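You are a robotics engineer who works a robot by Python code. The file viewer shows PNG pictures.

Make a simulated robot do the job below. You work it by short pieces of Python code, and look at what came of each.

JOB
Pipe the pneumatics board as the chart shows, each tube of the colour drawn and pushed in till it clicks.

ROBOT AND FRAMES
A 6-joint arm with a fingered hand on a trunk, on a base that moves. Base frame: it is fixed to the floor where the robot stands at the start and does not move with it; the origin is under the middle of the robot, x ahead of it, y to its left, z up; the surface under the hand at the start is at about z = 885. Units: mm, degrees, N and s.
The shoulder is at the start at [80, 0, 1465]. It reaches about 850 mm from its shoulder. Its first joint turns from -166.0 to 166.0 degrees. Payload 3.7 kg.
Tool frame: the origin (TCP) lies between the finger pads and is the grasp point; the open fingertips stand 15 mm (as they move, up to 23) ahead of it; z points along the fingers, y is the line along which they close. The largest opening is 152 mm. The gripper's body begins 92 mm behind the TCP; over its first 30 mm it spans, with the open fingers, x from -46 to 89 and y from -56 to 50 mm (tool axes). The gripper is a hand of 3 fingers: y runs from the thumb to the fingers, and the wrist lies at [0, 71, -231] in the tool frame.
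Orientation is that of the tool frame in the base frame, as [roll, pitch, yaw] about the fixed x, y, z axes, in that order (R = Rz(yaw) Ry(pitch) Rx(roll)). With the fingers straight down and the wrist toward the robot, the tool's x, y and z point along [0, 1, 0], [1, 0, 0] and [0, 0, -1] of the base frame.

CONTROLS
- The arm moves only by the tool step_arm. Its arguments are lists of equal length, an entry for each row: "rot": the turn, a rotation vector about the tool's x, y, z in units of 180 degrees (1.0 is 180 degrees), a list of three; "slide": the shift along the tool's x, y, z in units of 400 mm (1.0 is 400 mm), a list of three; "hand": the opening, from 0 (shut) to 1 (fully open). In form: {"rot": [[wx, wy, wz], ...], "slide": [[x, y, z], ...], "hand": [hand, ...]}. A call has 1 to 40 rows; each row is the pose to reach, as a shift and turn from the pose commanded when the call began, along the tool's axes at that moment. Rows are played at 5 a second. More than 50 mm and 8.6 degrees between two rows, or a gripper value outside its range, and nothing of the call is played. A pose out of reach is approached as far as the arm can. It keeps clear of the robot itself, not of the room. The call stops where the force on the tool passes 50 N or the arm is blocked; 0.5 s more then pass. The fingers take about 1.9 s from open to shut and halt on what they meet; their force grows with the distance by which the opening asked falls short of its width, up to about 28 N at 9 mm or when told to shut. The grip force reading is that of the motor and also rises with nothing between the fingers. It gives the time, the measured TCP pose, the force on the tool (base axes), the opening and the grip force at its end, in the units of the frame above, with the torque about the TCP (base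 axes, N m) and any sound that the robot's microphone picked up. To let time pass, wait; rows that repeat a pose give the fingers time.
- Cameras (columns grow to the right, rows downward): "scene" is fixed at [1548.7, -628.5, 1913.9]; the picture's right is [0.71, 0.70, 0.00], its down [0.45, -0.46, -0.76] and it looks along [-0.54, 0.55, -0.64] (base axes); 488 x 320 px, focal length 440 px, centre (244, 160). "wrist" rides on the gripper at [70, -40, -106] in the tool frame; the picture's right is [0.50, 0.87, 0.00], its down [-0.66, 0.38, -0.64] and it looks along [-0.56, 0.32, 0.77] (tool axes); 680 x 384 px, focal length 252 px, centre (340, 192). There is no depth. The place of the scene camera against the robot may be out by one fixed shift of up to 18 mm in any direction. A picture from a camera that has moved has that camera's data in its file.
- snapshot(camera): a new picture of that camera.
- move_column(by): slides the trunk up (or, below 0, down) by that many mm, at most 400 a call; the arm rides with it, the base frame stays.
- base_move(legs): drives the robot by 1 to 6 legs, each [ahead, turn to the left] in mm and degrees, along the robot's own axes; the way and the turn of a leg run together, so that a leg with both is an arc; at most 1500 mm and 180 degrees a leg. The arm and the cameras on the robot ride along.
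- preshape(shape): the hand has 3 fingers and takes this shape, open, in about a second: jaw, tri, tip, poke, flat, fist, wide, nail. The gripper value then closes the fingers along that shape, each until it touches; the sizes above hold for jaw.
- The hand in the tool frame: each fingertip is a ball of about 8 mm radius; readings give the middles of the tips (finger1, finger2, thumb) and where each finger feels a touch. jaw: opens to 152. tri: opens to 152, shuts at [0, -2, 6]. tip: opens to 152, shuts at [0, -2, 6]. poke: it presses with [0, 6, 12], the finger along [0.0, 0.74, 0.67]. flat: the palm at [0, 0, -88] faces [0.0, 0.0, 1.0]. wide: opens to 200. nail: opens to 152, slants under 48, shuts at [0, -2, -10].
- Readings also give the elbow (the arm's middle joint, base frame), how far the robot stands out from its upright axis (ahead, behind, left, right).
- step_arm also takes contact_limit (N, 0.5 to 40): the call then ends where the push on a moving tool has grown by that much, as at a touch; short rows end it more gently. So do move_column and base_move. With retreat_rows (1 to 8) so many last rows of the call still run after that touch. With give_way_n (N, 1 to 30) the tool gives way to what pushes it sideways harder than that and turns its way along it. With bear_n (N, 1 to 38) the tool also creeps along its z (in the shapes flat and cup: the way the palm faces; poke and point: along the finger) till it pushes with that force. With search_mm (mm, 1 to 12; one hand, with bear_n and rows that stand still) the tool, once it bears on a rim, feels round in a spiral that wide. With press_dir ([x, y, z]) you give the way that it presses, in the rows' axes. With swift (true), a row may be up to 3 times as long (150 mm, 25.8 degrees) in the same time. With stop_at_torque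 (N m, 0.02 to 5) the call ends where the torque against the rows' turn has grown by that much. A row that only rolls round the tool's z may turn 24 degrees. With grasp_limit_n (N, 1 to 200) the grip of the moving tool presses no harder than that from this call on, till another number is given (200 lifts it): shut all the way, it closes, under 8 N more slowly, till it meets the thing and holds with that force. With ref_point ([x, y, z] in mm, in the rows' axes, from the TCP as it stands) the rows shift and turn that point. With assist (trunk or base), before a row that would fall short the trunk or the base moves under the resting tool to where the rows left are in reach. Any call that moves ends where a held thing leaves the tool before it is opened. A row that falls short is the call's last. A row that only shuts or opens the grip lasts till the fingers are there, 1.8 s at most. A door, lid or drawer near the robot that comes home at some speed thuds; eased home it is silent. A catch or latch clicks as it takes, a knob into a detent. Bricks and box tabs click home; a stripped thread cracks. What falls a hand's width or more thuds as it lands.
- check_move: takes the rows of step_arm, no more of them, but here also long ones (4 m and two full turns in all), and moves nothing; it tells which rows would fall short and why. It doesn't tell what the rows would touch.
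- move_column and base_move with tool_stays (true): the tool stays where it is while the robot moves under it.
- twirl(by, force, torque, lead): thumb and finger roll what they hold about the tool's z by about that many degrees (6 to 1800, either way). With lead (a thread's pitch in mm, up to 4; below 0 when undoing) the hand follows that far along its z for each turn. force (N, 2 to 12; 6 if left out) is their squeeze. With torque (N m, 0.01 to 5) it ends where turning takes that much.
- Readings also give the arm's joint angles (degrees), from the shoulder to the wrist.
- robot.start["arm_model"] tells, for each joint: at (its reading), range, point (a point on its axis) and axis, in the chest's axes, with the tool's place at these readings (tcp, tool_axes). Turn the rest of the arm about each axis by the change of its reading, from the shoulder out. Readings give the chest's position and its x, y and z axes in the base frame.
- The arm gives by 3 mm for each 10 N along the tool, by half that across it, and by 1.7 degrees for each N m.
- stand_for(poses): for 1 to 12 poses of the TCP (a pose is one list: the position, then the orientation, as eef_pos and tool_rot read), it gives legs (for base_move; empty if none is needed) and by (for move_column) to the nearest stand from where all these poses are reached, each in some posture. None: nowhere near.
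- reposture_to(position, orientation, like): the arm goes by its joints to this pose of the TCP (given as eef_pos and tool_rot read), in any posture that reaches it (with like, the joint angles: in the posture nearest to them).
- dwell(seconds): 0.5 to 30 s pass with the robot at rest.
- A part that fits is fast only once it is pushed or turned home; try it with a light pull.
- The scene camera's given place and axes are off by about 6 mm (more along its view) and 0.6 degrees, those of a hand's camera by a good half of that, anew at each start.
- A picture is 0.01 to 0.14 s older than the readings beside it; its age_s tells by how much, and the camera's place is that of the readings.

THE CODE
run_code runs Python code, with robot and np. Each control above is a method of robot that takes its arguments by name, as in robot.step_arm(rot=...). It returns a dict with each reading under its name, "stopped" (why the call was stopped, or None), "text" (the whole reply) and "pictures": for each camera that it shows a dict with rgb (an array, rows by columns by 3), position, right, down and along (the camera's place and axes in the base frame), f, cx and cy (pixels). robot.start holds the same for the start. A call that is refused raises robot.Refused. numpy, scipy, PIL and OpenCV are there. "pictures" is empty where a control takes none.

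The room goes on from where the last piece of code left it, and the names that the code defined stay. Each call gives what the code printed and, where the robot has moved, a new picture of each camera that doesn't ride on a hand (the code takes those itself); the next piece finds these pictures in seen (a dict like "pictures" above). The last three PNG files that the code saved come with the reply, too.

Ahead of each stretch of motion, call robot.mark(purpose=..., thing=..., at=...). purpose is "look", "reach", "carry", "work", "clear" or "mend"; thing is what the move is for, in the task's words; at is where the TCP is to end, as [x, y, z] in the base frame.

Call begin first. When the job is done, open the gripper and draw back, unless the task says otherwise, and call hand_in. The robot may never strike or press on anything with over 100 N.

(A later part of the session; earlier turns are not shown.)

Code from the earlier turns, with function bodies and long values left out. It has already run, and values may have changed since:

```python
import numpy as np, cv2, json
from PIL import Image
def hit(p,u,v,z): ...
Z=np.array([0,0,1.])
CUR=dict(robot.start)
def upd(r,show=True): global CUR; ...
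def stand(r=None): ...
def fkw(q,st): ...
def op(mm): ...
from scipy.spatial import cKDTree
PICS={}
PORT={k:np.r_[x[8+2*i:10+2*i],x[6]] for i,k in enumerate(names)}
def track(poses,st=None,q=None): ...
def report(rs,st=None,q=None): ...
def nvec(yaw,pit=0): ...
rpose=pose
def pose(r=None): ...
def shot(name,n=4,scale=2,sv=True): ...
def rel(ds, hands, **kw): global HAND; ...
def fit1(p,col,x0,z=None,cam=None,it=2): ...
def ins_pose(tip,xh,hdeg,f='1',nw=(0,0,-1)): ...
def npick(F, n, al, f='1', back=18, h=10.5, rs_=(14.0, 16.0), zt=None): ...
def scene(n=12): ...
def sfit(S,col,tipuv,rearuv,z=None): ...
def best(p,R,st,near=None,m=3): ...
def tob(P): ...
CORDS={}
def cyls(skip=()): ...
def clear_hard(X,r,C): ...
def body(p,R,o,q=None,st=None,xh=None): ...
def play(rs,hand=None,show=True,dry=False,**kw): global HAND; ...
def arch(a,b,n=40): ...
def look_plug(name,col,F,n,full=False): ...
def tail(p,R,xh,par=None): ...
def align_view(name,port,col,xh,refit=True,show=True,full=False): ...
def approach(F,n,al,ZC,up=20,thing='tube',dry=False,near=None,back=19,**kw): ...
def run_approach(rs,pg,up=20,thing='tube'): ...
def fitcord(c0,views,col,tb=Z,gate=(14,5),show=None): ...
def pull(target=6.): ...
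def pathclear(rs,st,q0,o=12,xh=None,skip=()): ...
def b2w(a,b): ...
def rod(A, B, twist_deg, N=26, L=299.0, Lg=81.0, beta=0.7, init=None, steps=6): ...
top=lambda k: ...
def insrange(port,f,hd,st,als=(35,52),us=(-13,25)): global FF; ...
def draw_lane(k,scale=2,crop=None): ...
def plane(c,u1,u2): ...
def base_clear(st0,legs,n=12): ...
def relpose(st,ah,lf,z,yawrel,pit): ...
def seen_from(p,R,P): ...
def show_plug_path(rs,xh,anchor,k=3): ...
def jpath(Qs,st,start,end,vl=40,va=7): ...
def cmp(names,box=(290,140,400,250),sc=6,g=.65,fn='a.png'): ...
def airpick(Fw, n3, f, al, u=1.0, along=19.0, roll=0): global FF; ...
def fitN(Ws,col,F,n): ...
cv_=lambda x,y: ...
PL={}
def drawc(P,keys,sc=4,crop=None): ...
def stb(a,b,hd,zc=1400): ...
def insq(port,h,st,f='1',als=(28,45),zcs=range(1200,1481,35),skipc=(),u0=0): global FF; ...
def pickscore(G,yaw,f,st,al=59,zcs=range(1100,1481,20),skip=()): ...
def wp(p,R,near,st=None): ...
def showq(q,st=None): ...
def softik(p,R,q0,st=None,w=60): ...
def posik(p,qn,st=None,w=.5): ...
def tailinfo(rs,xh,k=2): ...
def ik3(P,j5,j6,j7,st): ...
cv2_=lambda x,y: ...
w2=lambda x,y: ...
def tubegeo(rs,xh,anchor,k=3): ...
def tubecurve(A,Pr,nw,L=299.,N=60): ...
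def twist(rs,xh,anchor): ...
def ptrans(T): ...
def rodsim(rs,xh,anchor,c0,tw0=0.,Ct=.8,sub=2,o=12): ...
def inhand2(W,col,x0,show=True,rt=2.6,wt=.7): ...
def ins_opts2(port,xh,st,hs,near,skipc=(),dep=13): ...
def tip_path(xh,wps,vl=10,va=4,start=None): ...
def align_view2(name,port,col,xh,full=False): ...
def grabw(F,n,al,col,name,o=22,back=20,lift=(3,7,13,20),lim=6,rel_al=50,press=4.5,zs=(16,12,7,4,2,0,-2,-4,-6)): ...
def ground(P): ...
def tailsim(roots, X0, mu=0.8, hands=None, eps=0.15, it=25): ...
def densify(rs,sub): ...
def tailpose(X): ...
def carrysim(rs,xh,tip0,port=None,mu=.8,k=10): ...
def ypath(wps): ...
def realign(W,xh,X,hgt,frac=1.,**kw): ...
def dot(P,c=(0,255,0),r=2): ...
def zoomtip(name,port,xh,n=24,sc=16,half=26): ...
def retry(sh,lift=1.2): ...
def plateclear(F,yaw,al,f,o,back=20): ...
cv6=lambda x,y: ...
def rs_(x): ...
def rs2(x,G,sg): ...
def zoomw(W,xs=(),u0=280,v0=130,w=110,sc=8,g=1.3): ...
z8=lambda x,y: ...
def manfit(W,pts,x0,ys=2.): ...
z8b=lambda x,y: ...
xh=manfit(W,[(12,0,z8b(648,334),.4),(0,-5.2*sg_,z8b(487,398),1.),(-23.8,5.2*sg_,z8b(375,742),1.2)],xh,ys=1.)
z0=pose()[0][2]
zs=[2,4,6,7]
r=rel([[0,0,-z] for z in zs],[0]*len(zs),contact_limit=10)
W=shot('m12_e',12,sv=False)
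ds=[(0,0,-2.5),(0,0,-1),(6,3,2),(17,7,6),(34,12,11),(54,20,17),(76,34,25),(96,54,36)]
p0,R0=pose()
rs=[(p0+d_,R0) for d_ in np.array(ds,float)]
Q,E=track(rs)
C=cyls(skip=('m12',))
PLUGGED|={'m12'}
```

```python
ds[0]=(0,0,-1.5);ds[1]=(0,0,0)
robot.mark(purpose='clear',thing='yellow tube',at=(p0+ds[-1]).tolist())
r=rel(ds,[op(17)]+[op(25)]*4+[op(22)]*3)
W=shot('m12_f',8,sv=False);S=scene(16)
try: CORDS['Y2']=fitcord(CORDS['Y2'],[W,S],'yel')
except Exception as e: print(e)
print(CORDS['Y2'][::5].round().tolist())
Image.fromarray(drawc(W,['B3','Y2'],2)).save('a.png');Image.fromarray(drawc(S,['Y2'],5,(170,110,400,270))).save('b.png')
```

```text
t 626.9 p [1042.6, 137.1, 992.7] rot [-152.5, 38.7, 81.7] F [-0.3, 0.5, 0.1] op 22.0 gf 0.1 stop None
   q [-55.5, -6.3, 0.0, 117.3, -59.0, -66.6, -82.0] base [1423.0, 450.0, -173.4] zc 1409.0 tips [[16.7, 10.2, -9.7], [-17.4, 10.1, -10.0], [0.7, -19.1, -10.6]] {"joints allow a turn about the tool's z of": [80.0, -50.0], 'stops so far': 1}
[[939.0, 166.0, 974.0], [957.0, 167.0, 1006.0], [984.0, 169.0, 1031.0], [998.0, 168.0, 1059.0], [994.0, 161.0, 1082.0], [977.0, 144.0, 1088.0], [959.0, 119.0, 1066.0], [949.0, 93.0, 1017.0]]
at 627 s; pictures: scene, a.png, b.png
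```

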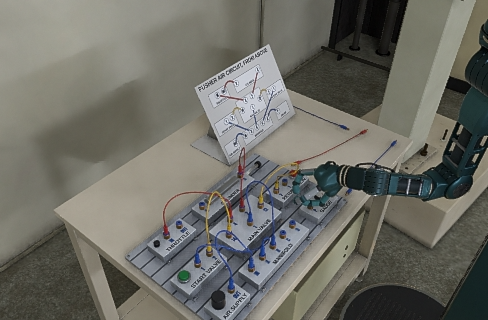

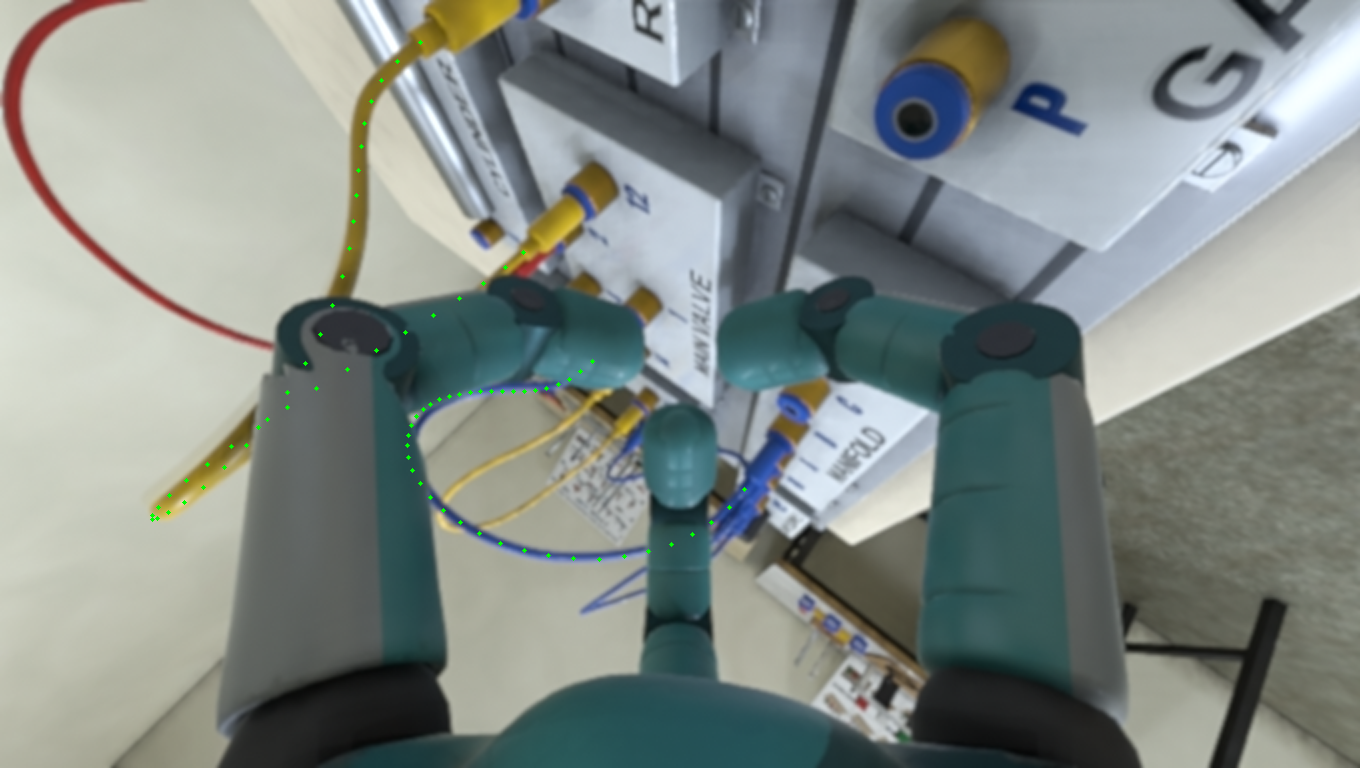

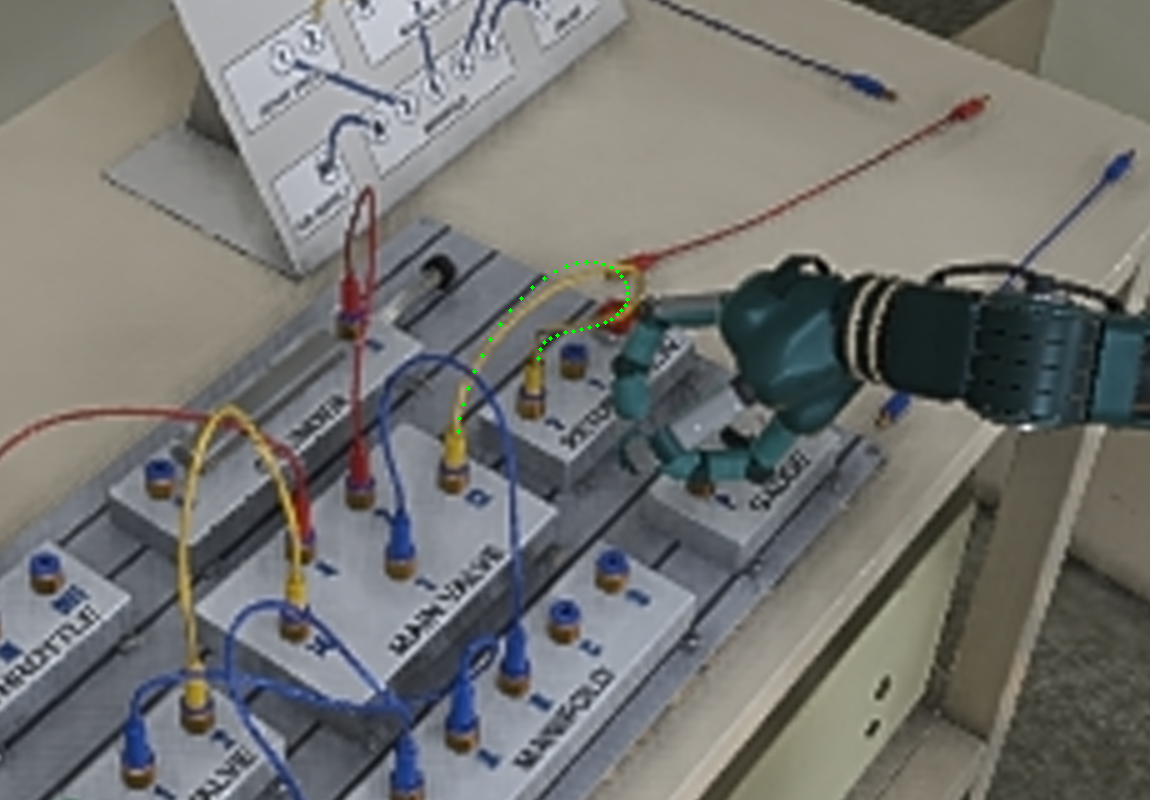

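```python
W=shot('m12_f',8,sv=False);S=scene(16);CORDS['Y2']=fitcord(CORDS['Y2'],[W,S],'yel');print(CORDS['Y2'][::5].round().tolist())
x=fit1(PICS['R2t0'],'blue',PL['B5']);print(x,PL['B5'],sfit(S,'blue',(170+897/5-.5,110+96/5-.5),(170+853/5-.5,110+79/5-.5)))
F=np.r_[(x[:2]+PL['B5'][:2])/2,889.3];n=nvec(7.5);q0=np.array(CUR['joint angles'],float)
for zc in range(1140,1301,30):
    pg,Rg=npick(F,n,59,'1',rs_=(14,14),back=19.7);s_=stand()[:3]+(zc,);Q=[best(pg+[0,0,u],Rg,s_,[20,60,0,46,10,-97,-158]) for u in (0,22)];print(zc,[None if q is None else q.round().astype(int).tolist() for q in Q])
```

```text
[[939.0, 166.0, 974.0], [956.0, 166.0, 1006.0], [985.0, 170.0, 1030.0], [1005.0, 176.0, 1055.0], [1006.0, 175.0, 1077.0], [992.0, 161.0, 1080.0], [971.0, 131.0, 1056.0], [952.0, 97.0, 1009.0]]
[874.93682875 660.30540161   6.036495  ] [875.73457339 661.34217697   7.68225635] [875.66158769 661.30441506   7.63099044]
1140 [[21, 65, 0, 50, -35, -105, -164], [21, 67, 0, 51, -36, -107, -166]]
1170 [[21, 62, 0, 49, -35, -102, -162], [21, 64, 0, 50, -35, -104, -164]]
1200 [[21, 61, 0, 46, -34, -98, -159], [21, 62, 0, 48, -35, -101, -161]]
1230 [[21, 59, 0, 42, -34, -94, -156], [21, 60, 0, 45, -34, -97, -159]]
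1260 [[21, 59, 0, 36, -34, -89, -153], [21, 59, 0, 41, -34, -93, -156]]
1290 [[21, 61, 0, 25, -35, -81, -148], [21, 60, 0, 34, -34, -87, -152]]
at 627 s; pictures: none, as the robot has not moved
```

```python
rs,pg=approach(F,n,59,1240,up=22,dry=True,back=19.7,near=[21,59,0,42,-34,-94,-156],mc=40,mh=40,vl=48,va=8.3);Q=pathclear(rs,stand(),q0,22)
```

```text
cost 28.3 q1 [  21.   60.    0.   44.  -34.  -96. -158.] rows 16
 p [[1042, 133, 993], [1025, 266, 1007], [1021, 345, 1001], [1000, 392, 989], [959, 434, 984], [910, 485, 994], [872, 548, 1020], [858, 611, 1052], [867, 660, 1080]]
 hard [32, 40, 60, 81, 91, 98, 100, 109, 125, 146, 170, 190] cord [4, 38, 72, 110, 143, 137, 154, 194, 232, 259, 299, 338] tether 0
rows 16 err 0.0 margin 14.0 J4min 44.0 |J6|min 69.0 dq 11 elbow z 1066 chart 199 qend [  21.   60.    0.   44.  -34.  -96. -158.]
 hard [25, 33, 39, 50, 72, 81, 90, 97, 98, 103, 113, 127, 146, 168, 185, 191]
 cord [17, 40, 42, 62, 89, 115, 140, 138, 144, 175, 206, 236, 260, 296, 327, 339]
 J4 44.0 131.0 J6 -101.0 -69.0 J7 -158.0 -83.0 err 0.0 rows 16
at 627 s; pictures: none, as the robot has not moved
```

```python
run_approach(rs,pg,22,'blue tube')
W,F,n=look_plug('B5a','blue',F,n,full=True)
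```

```text
rows 16 err 0.0 margin 14.0 J4min 44.0 |J6|min 69.0 dq 11 elbow z 1066 chart 199 qend [  21.   60.    0.   44.  -34.  -96. -158.]
t 630.7 p [870.1, 659.7, 1083.7] rot [163.5, -26.3, 41.1] F [-0.4, -0.1, 0.8] op 22.0 gf 0.0 stop None
   q [20.9, 59.4, 0.0, 45.8, -34.3, -96.6, -158.2] base [1422.7, 450.0, -173.4] zc 1408.1 tips [[16.7, 10.2, -9.7], [-17.4, 10.1, -10.0], [0.7, -19.1, -10.6]] {"joints allow a turn about the tool's z of": [20.0, -10.0], 'stops so far': 1}
t 633.3 p [869.7, 661.7, 912.5] rot [163.8, -26.3, 41.0] F [0.0, -0.2, -0.2] op 22.0 gf 0.0 stop None
   q [20.9, 59.3, 0.0, 45.6, -34.3, -96.4, -158.0] base [1422.7, 450.0, -173.4] zc 1239.2 tips [[16.7, 10.2, -9.7], [-17.4, 10.1, -10.0], [0.7, -19.1, -10.6]] {'stops so far': 1}
 plug [878.  656.6   5.8]
tips (along,left,up) [[5.9, 5.3, 42.2], [-19.3, -12.2, 27.3], [-19.5, 22.1, 28.5]]
at 633 s; pictures: scene, a.png
```

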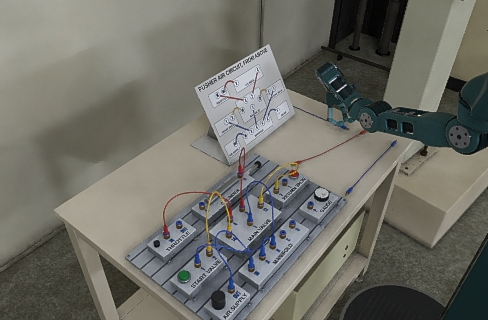

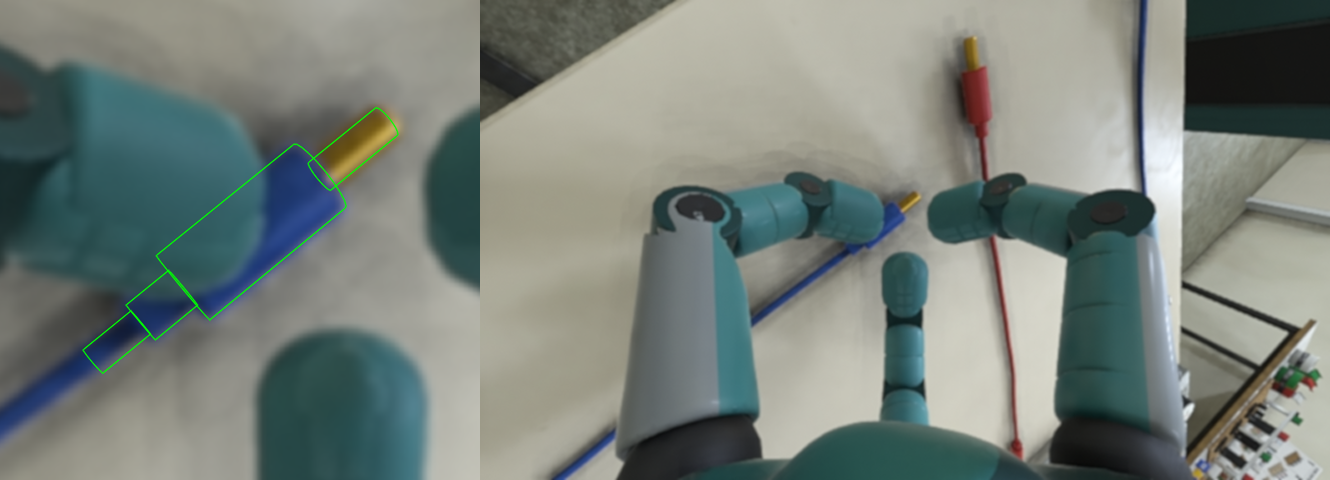

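```python
F=F+np.cross(Z,n)*2.0
xh=grabw(F,n,59,'blue','B5g',back=19.7)
```

```text
rows 9 err 0.0 margin 16.0 J4min 40.0 |J6|min 92.0 dq 1 elbow z 1094 chart 133 qend [  21.   59.    0.   40.  -34.  -92. -154.]
tips (along,left,up) [[0.8, -0.5, 19.7], [-24.6, -16.2, 5.7], [-24.2, 16.7, 5.8]]
touch [None, [-36.8, -36.0, -5.4], None]
  stopped in row 8:  [0.2, 0.2, 1.5] [-2.48815731 -0.39648197  1.26675682]
t 636.8 p [867.7, 655.5, 889.2] rot [163.2, -26.0, 40.0] F [0.3, -1.6, 7.1] op 13.7 gf 6.0 stop None
   q [20.7, 60.6, 0.0, 37.9, -33.8, -92.1, -153.2] base [1422.7, 450.0, -173.4] zc 1238.7 tips [[11.5, 5.8, -11.9], [-13.3, 6.9, -10.8], [-0.8, -14.4, -11.2]] {'mean force': [-0.4, -1.59, 7.65], 'touch': [[6.6, 3.1, -3.7], [-36.2, 16.1, -8.4], [-4.8, -8.6, -4.8]], "joints allow a turn about the tool's z of": [10.0, -20.0], 'stops so far': 1}
tips (along,left,up) [[-4.8, -0.2, 16.9], [-22.3, -13.6, 5.4], [-22.4, 11.1, 5.7]]
touch [[-5.5, -0.3, 7.0], [-34.1, -33.1, -4.3], [-19.6, 4.0, -0.1]]
t 638.1 p [867.5, 657.7, 906.1] rot [163.2, -26.4, 40.0] F [-0.6, -0.2, 0.1] op 12.8 gf 4.1 stop None
   q [20.6, 60.6, 0.0, 41.4, -34.3, -95.1, -155.3] base [1422.7, 450.0, -173.4] zc 1239.3 tips [[12.2, 6.9, -10.6], [-11.7, 6.8, -11.3], [0.1, -13.8, -9.7]] {'touch': [[5.8, 3.4, -1.9], [-9.6, -0.1, -3.9], [-5.2, -10.0, -5.5]], "joints allow a turn about the tool's z of": [20.0, -10.0], 'stops so far': 1}
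in hand [-0.5 -3.  20.2 52.7  0.3] tip [14.7  8.1 11.9]
 tips(along,lat,up) [[-3.8, 0.3, 16.2], [-20.7, 12.3, 4.2], [-19.9, -11.5, 2.9]] touch [[-4.4, 0.5, 4.9], [-17.6, 5.2, -2.7], [-19.5, -5.6, -2.1]]
at 638 s; pictures: scene, a.png
```

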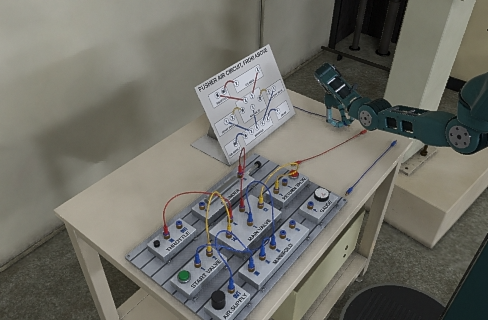

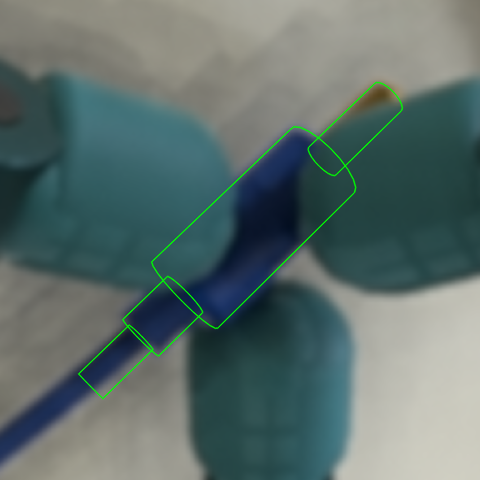

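```python
xa=xh.copy();xa[3]=42;st=stand();q0=np.array(CUR['joint angles'],float)
ZC=1380;sZ=st[:3]+(ZC,);dz=ZC-st[3];p0,R0=pose();p0=p0+[0,0,dz]
ins_opts2('re1',xa,sZ,range(305,331,5),[-5,36,0,63,69,-88,141])
HH=316;p1,R1=ins_pose(PORT['re1']+[0,0,24],xa,HH);q1=best(p1,R1,sZ,near=[-5,36,0,63,69,-88,141]);showq(q1,sZ);showq(q0,sZ)
rs=ypath((((880,660,1140),-22,-103,-135),((875,655,1215),-10,-103,-65),((868,650,1240),0,-102,15),((890,640,1225),12,-104,90),((898,560,1190),22,-106,132),((902,440,1122),36,-102,145),((916,315,1052),53,-95,145)))
full=[(p0-[0,0,dz],R0),(p0,R0)]+rs+[ins_pose(PORT['re1']+[0,0,-12],xa,HH)]
o=carrysim(full,xa,(505,612,889),'re1',mu=.3,k=10)
```

```text
305 [1, 30, 0, 66, 69, -86, 137] [-89. 145.] hard -1.0 12 {}
310 [1, 34, 0, 60, 69, -89, 132] [-93. 141.] hard 3.0 12 {'Y2': (29, 36)}
315 [0, 38, 0, 53, 69, -92, 128] [-96. 137.] hard 6.0 11 {'Y2': (27, 34)}
320 [-1, 42, 0, 44, 69, -95, 122] [-99. 133.] hard 6.0 11 {'Y2': (24, 32)}
325 [-1, 48, 0, 32, 68, -96, 115] [-101.  127.] hard 6.0 11 {'Y2': (22, 29)}
330 None
[0, 38, 0, 60, 70, -96, 135] [933. 214. 987.] [ 0.48 -0.46 -0.74]
[21, 61, 0, 41, -34, -95, -155] [ 863.  651. 1047.] [ 0.51  0.06 -0.86]
[30, 35, 0, 118, -22, -103, -135] [ 880.  660. 1140.] [-0.44 -0.   -0.9 ]
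[36, 24, 0, 135, -10, -103, -65] [ 875.  655. 1215.] [-0.97  0.05 -0.24]
[28, 20, 0, 137, 0, -102, 15] [ 868.  650. 1240.] [-0.86  0.51  0.06]
[25, 26, 0, 139, 12, -104, 90] [ 890.  640. 1225.] [-0.6  0.7 -0.4]
[23, 29, 0, 140, 22, -106, 132] [ 898.  560. 1190.] [-0.54  0.37 -0.75]
[16, 24, 0, 134, 36, -102, 145] [ 902.  440. 1122.] [-0.42 -0.01 -0.91]
[8, 22, 0, 114, 53, -95, 145] [ 916.  315. 1052.] [-0.13 -0.35 -0.93]
 hard [161, 170, 179, 189, 199, 210, 205, 194, 182, 174, 168, 165, 162, 160, 158, 156, 155, 154, 153, 153, 152, 151, 150, 149, 148, 147, 146, 146, 145, 145, 145, 145, 145, 145, 146, 147, 148, 149, 151, 152, 153, 154, 155, 157, 158, 158, 156, 152, 149, 146, 144, 143, 142, 120, 90, 66, 49, 37, 28, 23, 23]
 cord [324, 323, 321, 321, 321, 321, 322, 324, 326, 328, 331, 332, 334, 336, 337, 338, 339, 340, 340, 340, 339, 337, 335, 333, 330, 327, 324, 322, 320, 318, 317, 316, 314, 313, 312, 310, 309, 307, 306, 305, 303, 302, 301, 300, 298, 296, 293, 289, 285, 257, 231, 204, 178, 154, 132, 105, 80, 57, 39, 33, 34]
 J4 49.0 140.0 J6 -106.0 -95.0 J7 -156.0 145.0 err 0.0 rows 61
rows 61 err 0.0 margin 7.0 J4min 49.0 |J6|min 95.0 dq 12 elbow z 1070 chart 149 qend [ -0.  38.   0.  60.  70. -96. 135.]
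   [846, 656, 912] [541, 617, 889] b 646 yaw 187 pitch 4
   [846, 656, 970] [559, 619, 889] b 647 yaw 188 pitch 5
   [846, 656, 1029] [588, 623, 889] b 648 yaw 188 pitch 0
   [835, 668, 1075] [609, 629, 894] b 652 yaw 193 pitch -14
   [844, 677, 1122] [662, 650, 908] b 668 yaw 198 pitch -45
   [878, 669, 1162] [797, 718, 922] b 722 yaw 179 pitch -87
   [889, 665, 1193] [919, 749, 942] b 741 yaw 81 pitch -88
   [893, 673, 1223] [945, 733, 952] b 722 yaw 59 pitch -88
   [888, 668, 1235] [944, 700, 947] b 689 yaw 39 pitch -89
   [888, 656, 1230] [935, 665, 931] b 655 yaw 28 pitch -89
   [898, 655, 1225] [936, 639, 922] b 629 yaw 1 pitch -89
   [901, 634, 1221] [931, 595, 923] b 587 yaw 351 pitch -89
   [905, 590, 1205] [931, 535, 918] b 527 yaw 58 pitch -89
   [907, 540, 1194] [935, 491, 917] b 482 yaw 94 pitch -82
   [907, 493, 1171] [938, 478, 913] b 469 yaw 100 pitch -58
   [912, 443, 1144] [941, 469, 906] b 460 yaw 103 pitch -39
   [914, 392, 1121] [952, 443, 901] b 433 yaw 105 pitch -29
   [917, 343, 1097] [963, 419, 897] b 408 yaw 108 pitch -20
   [929, 304, 1067] [972, 408, 893] b 396 yaw 113 pitch -12
   [943, 268, 1036] [977, 407, 891] b 394 yaw 121 pitch -6
   [946, 226, 1012] [978, 407, 891] b 394 yaw 122 pitch -6
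   [934, 212, 974] [978, 409, 889] b 397 yaw 119 pitch 1
   [934, 212, 974] [978, 409, 889] b 397 yaw 119 pitch 1
   [934, 212, 974] [978, 412, 889] b 400 yaw 118 pitch 1
at 638 s; pictures: none, as the robot has not moved
```

```python
Qs=[q0]+[ik3(*a_,sZ) for a_ in (((880,658,1140),-22,-103,-135),((876,640,1217),-10,-103,-65),((868,630,1243),0,-102,15),((890,628,1228),12,-104,90),((900,560,1190),22,-106,132),((902,440,1122),36,-102,145),((916,315,1052),53,-95,145))]
rs=jpath(Qs+[q1],sZ,(p0,R0),(p1,R1),38,8.2);pathclear(rs,sZ,q0,12,xh);assert report(rs,sZ)
robot.mark(purpose='carry',thing='blue tube end to return valve port 1',at=p1.tolist())
r=rel([[0,0,4],[0,0,10]],[0,0],grasp_limit_n=13)
r=upd(robot.move_column(by=float(dz-10)));assert r['stopped'] is None and r['opening']>9
r=play(rs[:-2],0)
r=play(rs[-2:],0,grasp_limit_n=20)
W,xh,X,d=align_view('re1_a','re1','blue',xa,full=True)
S=scene(8);Image.fromarray(cv2.resize(S['rgb'][60:260,160:440],None,fx=4,fy=4,interpolation=cv2.INTER_CUBIC)).save('b.png')
```

```text
hard [162, 172, 183, 195, 207, 206, 192, 179, 170, 165, 161, 158, 155, 154, 152, 151, 151, 150, 149, 148, 147, 146, 145, 144, 144, 143, 143, 143, 144, 144, 145, 147, 148, 150, 151, 153, 154, 156, 157, 157, 153, 149, 146, 144, 143, 142, 115, 82, 57, 41, 31, 24, 23]
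 cord [324, 323, 322, 321, 322, 322, 324, 326, 328, 329, 331, 332, 333, 334, 335, 336, 336, 335, 333, 330, 327, 323, 320, 317, 315, 313, 312, 311, 309, 307, 306, 304, 302, 301, 300, 299, 298, 297, 296, 294, 290, 286, 262, 233, 206, 178, 151, 123, 92, 64, 42, 33, 34]
 J4 49.0 141.0 J6 -106.0 -95.0 J7 -156.0 145.0 err 0.0 rows 53
rows 53 err 0.0 margin 6.0 J4min 49.0 |J6|min 95.0 dq 13 elbow z 1068 chart 149 qend [ -0.  38.   0.  60.  70. -96. 135.]
t 639.0 p [867.7, 657.7, 915.8] rot [163.2, -26.3, 40.0] F [0.5, 0.9, -0.8] op 12.0 gf 9.0 stop None
   q [20.6, 61.0, 0.0, 42.7, -34.4, -96.5, -156.2] base [1422.7, 450.0, -173.4] zc 1239.3 tips [[9.0, 4.4, -12.8], [-12.3, 6.8, -10.1], [0.1, -13.8, -9.7]] {'touch': [[3.5, 2.0, -4.1], [-10.6, 0.6, -4.1], [-5.5, -9.4, -3.0]], "joints allow a turn about the tool's z of": [20.0, -10.0], 'stops so far': 1}
t 641.1 p [867.9, 657.1, 1046.3] rot [163.2, -26.4, 40.0] F [0.1, -0.3, -0.6] op 12.1 gf 9.0 stop None
   q [20.6, 60.8, 0.0, 43.1, -34.4, -96.8, -156.3] base [1422.7, 450.0, -173.4] zc 1369.5 tips [[10.6, 6.1, -10.7], [-11.6, 6.3, -10.6], [0.4, -14.1, -11.5]] {'touch': [[6.1, 2.1, -4.4], [-10.2, -0.5, -5.0], [-4.0, -9.1, -5.9]], 'stops so far': 1}
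rows 51 err 0.0 margin 6.0 J4min 51.0 |J6|min 96.0 dq 12 elbow z 1062 chart 176 qend [  2.  30.   0.  81.  67. -96. 142.]
t 649.6 p [902.2, 552.0, 1185.4] rot [-163.0, -36.4, 120.2] F [0.3, -0.5, -0.5] op 12.0 gf 8.5 stop None
   q [21.6, 30.9, 0.0, 140.9, 23.2, -108.4, 135.1] base [1422.7, 450.0, -173.4] zc 1369.5 tips [[10.7, 5.8, -11.8], [-11.6, 6.3, -10.6], [0.4, -14.1, -11.5]] {'touch': [[6.0, 1.7, -3.5], [-9.8, 1.3, -6.0], [-3.4, -9.0, -6.8]], "joints allow a turn about the tool's z of": [50.0, -10.0], 'stops so far': 1}
t 652.3 p [945.2, 231.4, 993.9] rot [-156.4, 28.9, 169.6] F [0.2, 0.4, -0.3] op 11.5 gf 8.6 stop None
   q [1.0, 30.5, 0.0, 80.6, 67.8, -96.3, 141.9] base [1422.7, 450.0, -173.4] zc 1368.0 tips [[10.0, 6.0, -10.6], [-11.6, 6.3, -10.6], [-0.7, -12.4, -11.2]] {'touch': [[4.7, 2.2, -3.8], [-9.3, 1.0, -6.2], [-4.1, -9.7, -7.5]], "joints allow a turn about the tool's z of": [30.0, -40.0], 'stops so far': 1}
rows 2 err 0.0 margin 18.0 J4min 63.0 |J6|min 96.0 dq 7 elbow z 1108 chart 149 qend [ -0.  38.   0.  63.  70. -97. 137.]
t 653.6 p [932.6, 213.8, 987.1] rot [-156.0, 35.0, 173.9] F [-0.7, -0.3, -0.3] op 11.0 gf 14.1 stop None
   q [-0.9, 38.6, 0.0, 61.6, 69.7, -95.9, 136.6] base [1422.7, 450.0, -173.4] zc 1367.9 tips [[8.7, 5.3, -12.2], [-11.6, 6.3, -10.6], [-0.7, -12.4, -11.2]] {'touch': [[5.1, 0.4, -5.4], [-9.9, 0.8, -6.6], [-2.9, -8.9, -6.6]], "joints allow a turn about the tool's z of": [30.0, -40.0], 'stops so far': 1}
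in hand [-0.4 -1.9 20.9 47.2 -2.3] tip [14.5  6.5 13.7]
 tips(along,lat,up) [[-9.8, 1.0, 15.2], [-21.7, 11.6, 2.4], [-21.2, -10.0, 2.9]] touch [[-9.2, -1.4, 6.4], [-19.7, 6.1, -1.4], [-18.3, -5.8, -0.6]]
 port [932.7 212.4 941.4] 0.13 map [934.1 212.2 942.6] tip-port [-4.5  1.6 23. ] n [-0.098  0.037 -0.994] eef-cam [1.2 0.5 1.9]
at 654 s; pictures: scene, a.png, b.png
```

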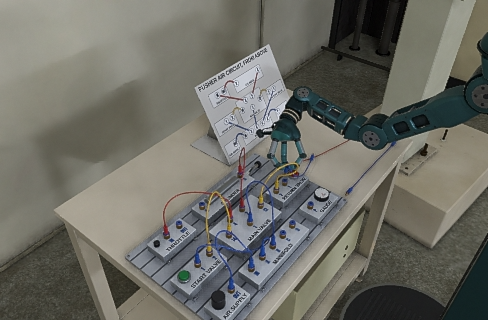

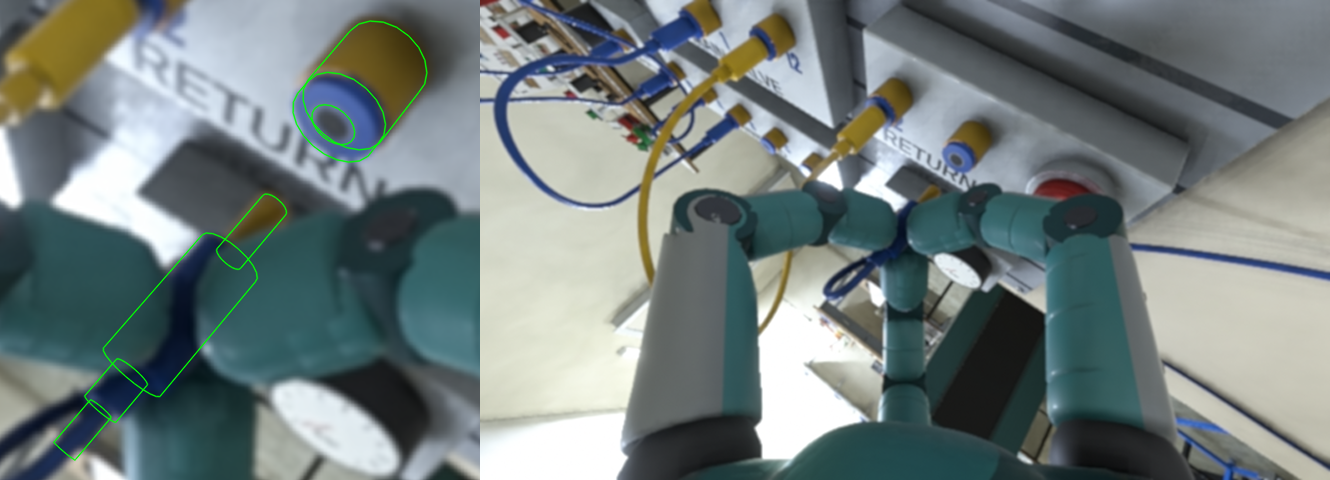

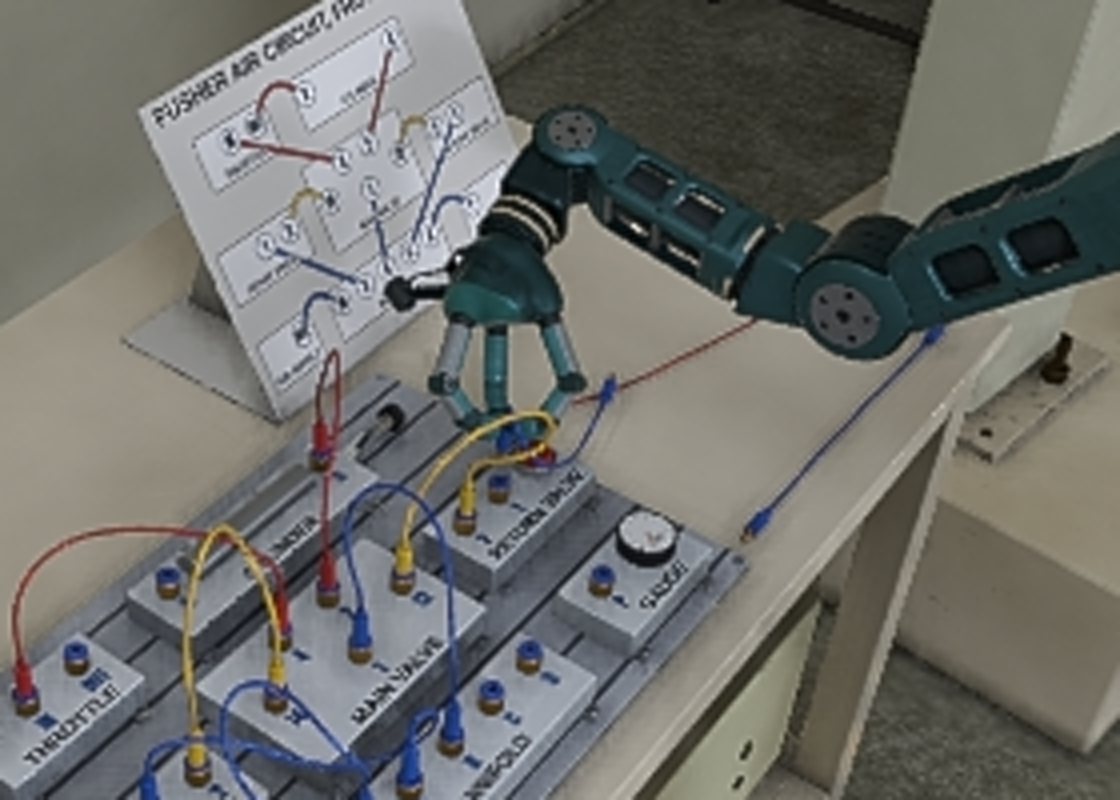

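```python
S=scene(32)
Image.fromarray(cv2.resize(S['rgb'][130:190,280:360],None,fx=12,fy=12,interpolation=cv2.INTER_CUBIC)).save('b.png')
x=sfit(S,'blue',cv2_(612,374),cv2_(605,402));print(x,tob(np.r_[x[:2],0]))
for uv in ((575,402),(625,386),(700,346),(750,322)): print(hit(S,*cv2_(*uv),886).round())
```

```text
[885.54727928 431.76002175 115.07322221] [-45.32287709 428.2581753 ]
[875. 391. 886.]
[893. 441. 886.]
[906. 538. 886.]
[919. 603. 886.]
at 654 s; pictures: b.png
```

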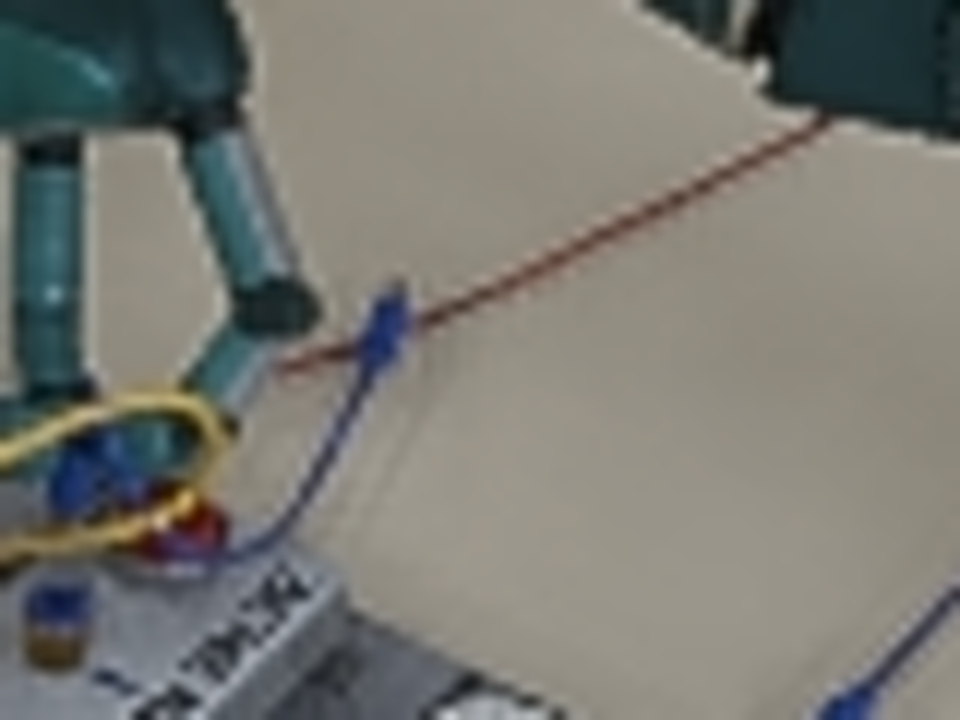

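```python
p0,R0=pose();q0=np.array(CUR['joint angles'],float);sZ=stand();xa=xh.copy()
p1,R1=ins_pose(PORT['re1']+[0,0,22],xa,314);q1=best(p1,R1,sZ,near=q0)
rs=ypath((((900,330,1085),48,-100,146),((885,460,1185),28,-108,140),((905,545,1232),20,-109,132),((945,580,1215),20,-109,130),((948,490,1160),32,-108,142),((945,350,1075),50,-100,145)))
full=[(p0,R0)]*2+rs+[ins_pose(PORT['re1']+[0,0,-12],xa,314)]
o=carrysim(full,xa,(880,443,889),'re1',mu=.4,k=10)
```

```text
ik3 off 12
  ik3 off 35
  ik3 off 27
[7, 27, 0, 120, 48, -100, 146] [ 900.  330. 1085.] [-0.24 -0.25 -0.94]
[13, 32, 0, 139, 28, -108, 140] [ 885.  460. 1185.] [-0.57  0.16 -0.8 ]
[20, 34, 0, 144, 20, -109, 132] [ 894.  548. 1228.] [-0.62  0.4  -0.68]
[26, 31, 0, 144, 20, -109, 130] [ 914.  591. 1203.] [-0.54  0.46 -0.7 ]
[21, 25, 0, 144, 32, -108, 142] [ 924.  493. 1148.] [-0.51  0.16 -0.84]
[11, 17, 0, 132, 50, -100, 145] [ 945.  350. 1075.] [-0.3  -0.25 -0.92]
 hard [26, 42, 55, 70, 90, 115, 138, 140, 143, 147, 151, 155, 159, 162, 162, 155, 146, 142, 138, 134, 131, 129, 128, 128, 118, 94, 74, 59, 47, 37, 24, 20, 21]
 cord [40, 56, 76, 99, 123, 145, 164, 185, 208, 233, 257, 261, 267, 274, 287, 301, 302, 298, 294, 283, 255, 223, 192, 162, 136, 113, 93, 73, 54, 39, 30, 31, 35]
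 J4 61.0 144.0 J6 -109.0 -94.0 J7 130.0 146.0 err 0.0 rows 33
rows 33 err 0.0 margin 3.0 J4min 61.0 |J6|min 94.0 dq 12 elbow z 1053 chart 142 qend [  1.  37.   0.  61.  72. -94. 141.]
   [932, 212, 1007] [886, 451, 893] b 448 yaw 109 pitch -13
   [934, 246, 1033] [904, 443, 896] b 438 yaw 128 pitch -18
   [924, 280, 1061] [948, 398, 892] b 388 yaw 120 pitch -11
   [913, 318, 1094] [947, 395, 895] b 386 yaw 113 pitch -17
   [905, 356, 1126] [944, 396, 901] b 387 yaw 109 pitch -29
   [899, 397, 1158] [941, 402, 909] b 393 yaw 105 pitch -48
   [896, 443, 1190] [937, 413, 916] b 405 yaw 98 pitch -75
   [898, 492, 1217] [931, 428, 936] b 420 yaw 292 pitch -88
   [906, 545, 1226] [932, 480, 942] b 472 yaw 282 pitch -88
   [924, 557, 1188] [945, 493, 917] b 483 yaw 116 pitch -77
   [930, 505, 1166] [949, 481, 910] b 471 yaw 110 pitch -51
   [938, 453, 1145] [952, 475, 904] b 465 yaw 112 pitch -36
   [946, 402, 1121] [959, 462, 899] b 451 yaw 113 pitch -24
   [955, 354, 1096] [974, 436, 894] b 424 yaw 115 pitch -15
   [962, 312, 1072] [984, 423, 892] b 410 yaw 119 pitch -11
   [969, 271, 1045] [991, 417, 891] b 403 yaw 122 pitch -7
   [967, 234, 1018] [992, 416, 891] b 402 yaw 122 pitch -5
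   [934, 212, 1002] [988, 415, 891] b 401 yaw 108 pitch -6
   [934, 212, 974] [990, 416, 889] b 402 yaw 113 pitch 1
   [934, 212, 974] [990, 417, 889] b 403 yaw 113 pitch 1
at 654 s; pictures: none, as the robot has not moved
```

```python
for j5,j6,j7 in ((20,-109,130),(40,-109,140),(55,-109,150),(65,-108,155)):
    for P_ in ((940,560,1215),(945,520,1200)):
        q=ik3(P_,j5,j6,j7,sZ);showq(q,sZ);p_,R_,_=fkw(q,sZ);print('     free tip',tail(p_,R_,xa)[-1].round())
```

```text
ik3 off 36
[23, 31, 0, 144, 20, -109, 130] [ 907.  570. 1203.] [-0.56  0.43 -0.7 ]
     free tip [939. 490. 887.]
  ik3 off 44
[17, 28, 0, 144, 20, -109, 130] [ 905.  528. 1183.] [-0.57  0.38 -0.73]
     free tip [943. 450. 869.]
  ik3 off 24
[33, 33, 0, 144, 40, -109, 140] [ 918.  566. 1207.] [-0.61  0.24 -0.76]
     free tip [961. 487. 899.]
  ik3 off 32
[28, 30, 0, 144, 40, -109, 140] [ 916.  526. 1188.] [-0.59  0.18 -0.78]
     free tip [966. 450. 882.]
  ik3 off 2
[40, 35, 0, 144, 55, -109, 150] [ 938.  561. 1214.] [-0.61  0.09 -0.79]
     free tip [990. 483. 913.]
  ik3 off 10
[35, 32, 0, 144, 55, -109, 150] [ 936.  522. 1196.] [-0.58  0.02 -0.81]
     free tip [994. 448. 897.]
[44, 37, 0, 138, 65, -108, 155] [ 940.  560. 1215.] [-0.55 -0.06 -0.83]
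     free tip [1000.  485.  921.]
[40, 34, 0, 141, 65, -108, 155] [ 945.  520. 1200.] [-0.54 -0.1  -0.83]
     free tip [1010.  450.  907.]
at 654 s; pictures: none, as the robot has not moved
```

```python
rs=ypath((((898,330,1085),56,-100,146),((880,450,1180),45,-108,145),((895,530,1225),48,-109,148),((928,565,1205),58,-108,152),((932,480,1145),60,-105,152),((936,345,1070),64,-99,148)))
full=[(p0,R0)]*2+rs+[ins_pose(PORT['re1']+[0,0,-12],xa,314)]
o=carrysim(full,xa,(880,443,889),'re1',mu=.5,k=10)
```

```text
[10, 29, 0, 114, 56, -100, 146] [ 898.  330. 1085.] [-0.16 -0.34 -0.93]
[19, 35, 0, 132, 45, -108, 145] [ 880.  450. 1180.] [-0.5  -0.03 -0.87]
[31, 39, 0, 137, 48, -109, 148] [ 895.  530. 1225.] [-0.59  0.07 -0.81]
[41, 36, 0, 137, 58, -108, 152] [ 928.  565. 1205.] [-0.55  0.   -0.84]
[33, 27, 0, 135, 60, -105, 152] [ 932.  480. 1145.] [-0.43 -0.2  -0.88]
[16, 22, 0, 119, 64, -99, 148] [ 936.  345. 1070.] [-0.12 -0.44 -0.89]
 hard [24, 41, 60, 81, 108, 137, 146, 150, 157, 163, 170, 177, 182, 181, 172, 160, 151, 144, 139, 136, 133, 131, 104, 74, 51, 34, 21, 19, 21]
 cord [39, 60, 86, 115, 143, 166, 191, 218, 245, 271, 287, 303, 323, 348, 365, 351, 326, 296, 265, 234, 202, 171, 144, 115, 84, 56, 36, 32, 35]
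 J4 61.0 137.0 J6 -109.0 -94.0 J7 139.0 152.0 err 0.0 rows 29
rows 29 err 0.0 margin 6.0 J4min 61.0 |J6|min 94.0 dq 12 elbow z 1064 chart 142 qend [  1.  37.   0.  61.  72. -94. 141.]
   [932, 212, 1007] [885, 452, 893] b 449 yaw 108 pitch -13
   [932, 249, 1034] [898, 450, 895] b 445 yaw 128 pitch -17
   [920, 285, 1066] [930, 418, 894] b 410 yaw 127 pitch -14
   [910, 321, 1097] [937, 403, 897] b 394 yaw 119 pitch -20
   [901, 362, 1129] [935, 404, 903] b 396 yaw 116 pitch -33
   [894, 406, 1163] [932, 411, 911] b 403 yaw 114 pitch -54
   [893, 450, 1198] [945, 391, 926] b 381 yaw 306 pitch -88
   [901, 498, 1228] [947, 435, 954] b 426 yaw 297 pitch -88
   [926, 544, 1224] [968, 477, 952] b 465 yaw 286 pitch -89
   [940, 519, 1189] [991, 457, 921] b 443 yaw 317 pitch -89
   [943, 470, 1160] [998, 439, 914] b 424 yaw 112 pitch -63
   [943, 420, 1135] [1000, 430, 907] b 415 yaw 109 pitch -42
   [945, 370, 1108] [1002, 425, 900] b 410 yaw 109 pitch -26
   [947, 324, 1076] [1004, 423, 894] b 408 yaw 111 pitch -14
   [951, 280, 1043] [1005, 423, 892] b 407 yaw 114 pitch -9
   [950, 233, 1011] [1005, 422, 891] b 407 yaw 111 pitch -5
   [934, 212, 979] [1003, 422, 889] b 407 yaw 103 pitch 0
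   [934, 212, 974] [1003, 422, 889] b 407 yaw 104 pitch 1
   [934, 212, 974] [1004, 423, 889] b 408 yaw 105 pitch 1
at 654 s; pictures: none, as the robot has not moved
```

```python
robot.mark(purpose='mend',thing='tail of the blue tube',at=p1.tolist())
r=play(rs,0,grasp_limit_n=15)
W,xh,X,d=align_view('re1_b','re1','blue',xh,full=True)
S=scene(16);Image.fromarray(cv2.resize(S['rgb'][60:260,160:440],None,fx=4,fy=4,interpolation=cv2.INTER_CUBIC)).save('b.png')
```

```text
rows 29 err 0.0 margin 6.0 J4min 61.0 |J6|min 94.0 dq 12 elbow z 1064 chart 142 qend [  1.  37.   0.  61.  72. -94. 141.]
t 660.7 p [936.4, 211.8, 986.6] rot [-154.3, 40.8, 170.6] F [-0.3, 0.3, -0.2] op 11.7 gf 10.6 stop None
   q [0.3, 37.6, 0.0, 60.2, 72.2, -93.5, 140.5] base [1422.7, 450.0, -173.4] zc 1367.9 tips [[10.2, 5.4, -11.0], [-11.6, 6.3, -10.6], [-0.7, -12.4, -11.2]] {'touch': [[6.4, 2.5, -4.3], [-8.9, 0.9, -6.8], [-3.6, -8.7, -8.7]], "joints allow a turn about the tool's z of": [30.0, -40.0], 'stops so far': 1}
in hand [-0.1 -0.8 21.4 44.  -1.8] tip [14.1  6.8 14.5]
 tips(along,lat,up) [[-9.2, 0.0, 14.8], [-22.1, 11.3, 1.3], [-21.8, -10.3, 1.8]] touch [[-7.6, -0.5, 6.8], [-19.4, 5.4, -1.6], [-20.6, -5.6, -0.4]]
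 port [934.1 210.9 942.7] 0.14 map [934.1 212.2 942.6] tip-port [ 0.8 -0.4 22.2] n [ 0.042 -0.032 -0.999] eef-cam [1.3 1.1 0.3]
at 661 s; pictures: scene, a.png, b.png
```

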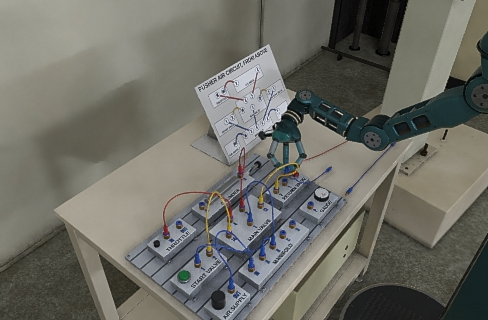

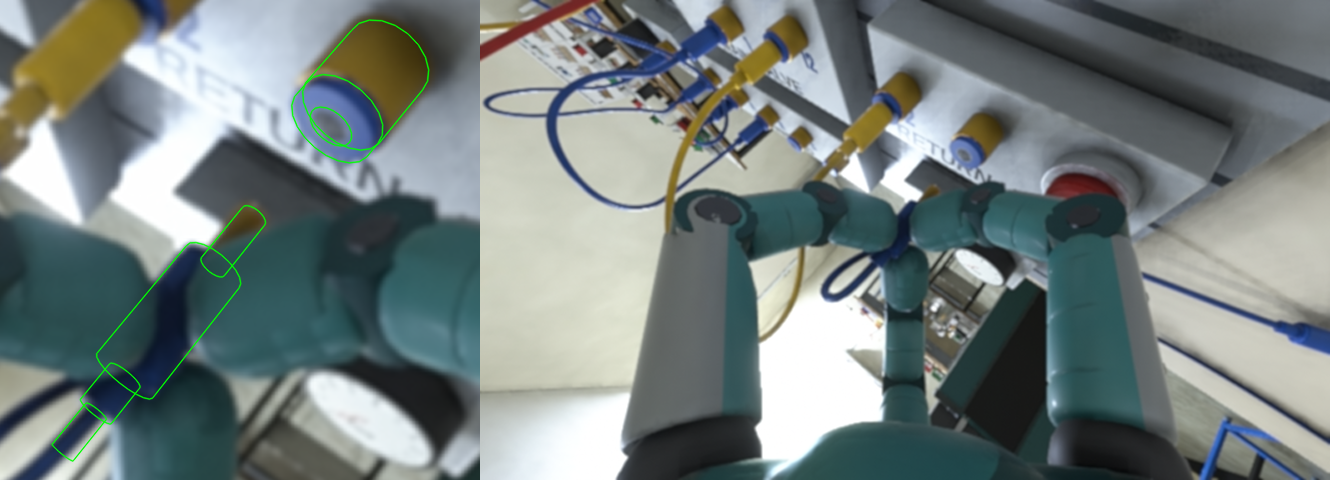

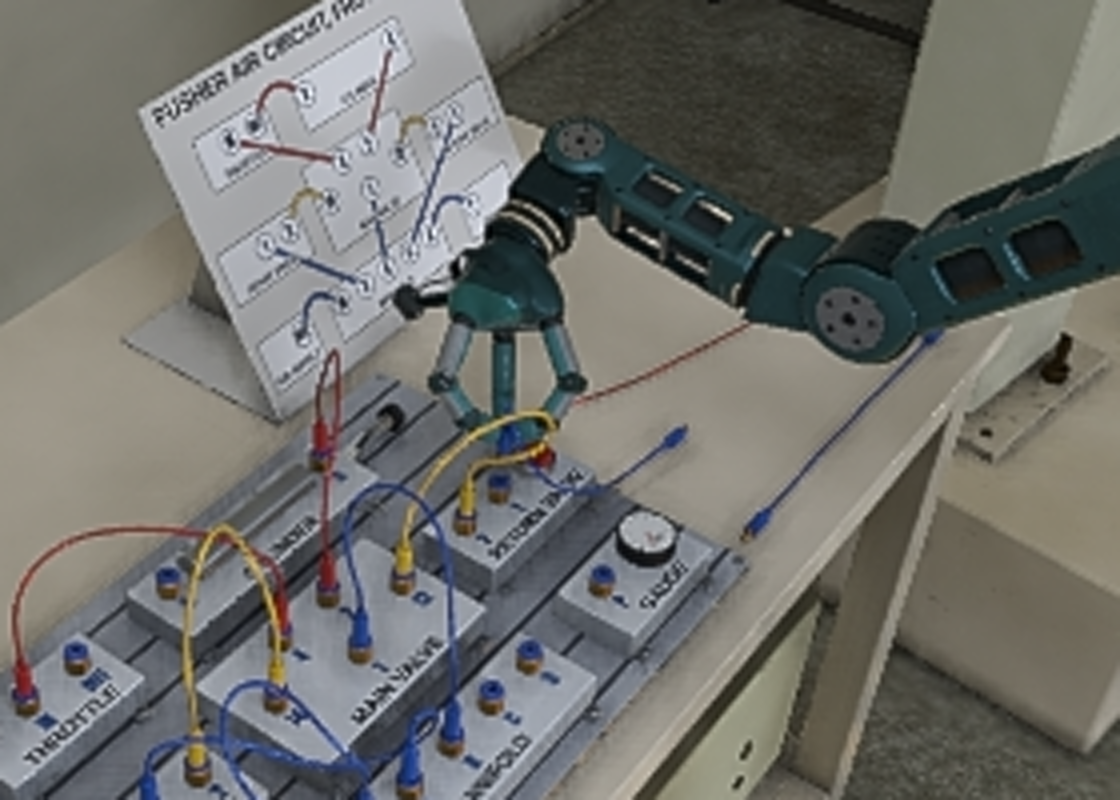

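```python
xt=xh.copy();xt[3]-=1.5
realign(W,xt,X,7,1.,grasp_limit_n=20)
W,xh,X2,d=align_view('re1_c','re1','blue',xh)
ins_opts2('re1',xh,stand(),[314],CUR['joint angles'])
```

```text
rows 4 err 0.0 margin 21.0 J4min 62.0 |J6|min 93.0 dq 1 elbow z 1110 chart 142 qend [ -0.  35.   0.  64.  69. -93. 139.]
t 662.3 p [936.7, 211.1, 970.8] rot [-156.8, 37.1, 169.1] F [0.0, -0.4, -0.2] op 11.3 gf 13.1 stop None
   q [-0.7, 36.0, 0.0, 62.5, 69.0, -92.3, 138.5] base [1422.7, 450.0, -173.4] zc 1367.9 tips [[9.6, 4.5, -12.0], [-11.6, 6.3, -10.6], [-0.7, -12.4, -11.2]] {'touch': [[3.9, 1.8, -5.0], [-8.7, 1.4, -6.4], [-3.2, -8.3, -7.6]], "joints allow a turn about the tool's z of": [30.0, -40.0], 'stops so far': 1}
in hand [-0.1 -1.2 21.4 39.  -0.9] tip [11.6  6.  16.7]
 tips(along,lat,up) [[-11.9, -0.7, 16.1], [-22.0, 11.3, 1.7], [-22.1, -10.3, 2.1]] touch [[-10.4, -0.1, 6.8], [-18.6, 5.7, -0.9], [-19.4, -5.5, -0.2]]
 port [933.9 213.1 941.7] 0.12 map [934.1 212.2 942.6] tip-port [ 2.7 -2.7  5.8] n [ 0.055 -0.04  -0.998] eef-cam [ 1.3 -0.5  2.1]
314 [-1, 35, 0, 63, 66, -92, 135] [-96. 143.] hard 6.0 11 {'Y2': (26, 33)}
at 662 s; pictures: scene, a.png
```

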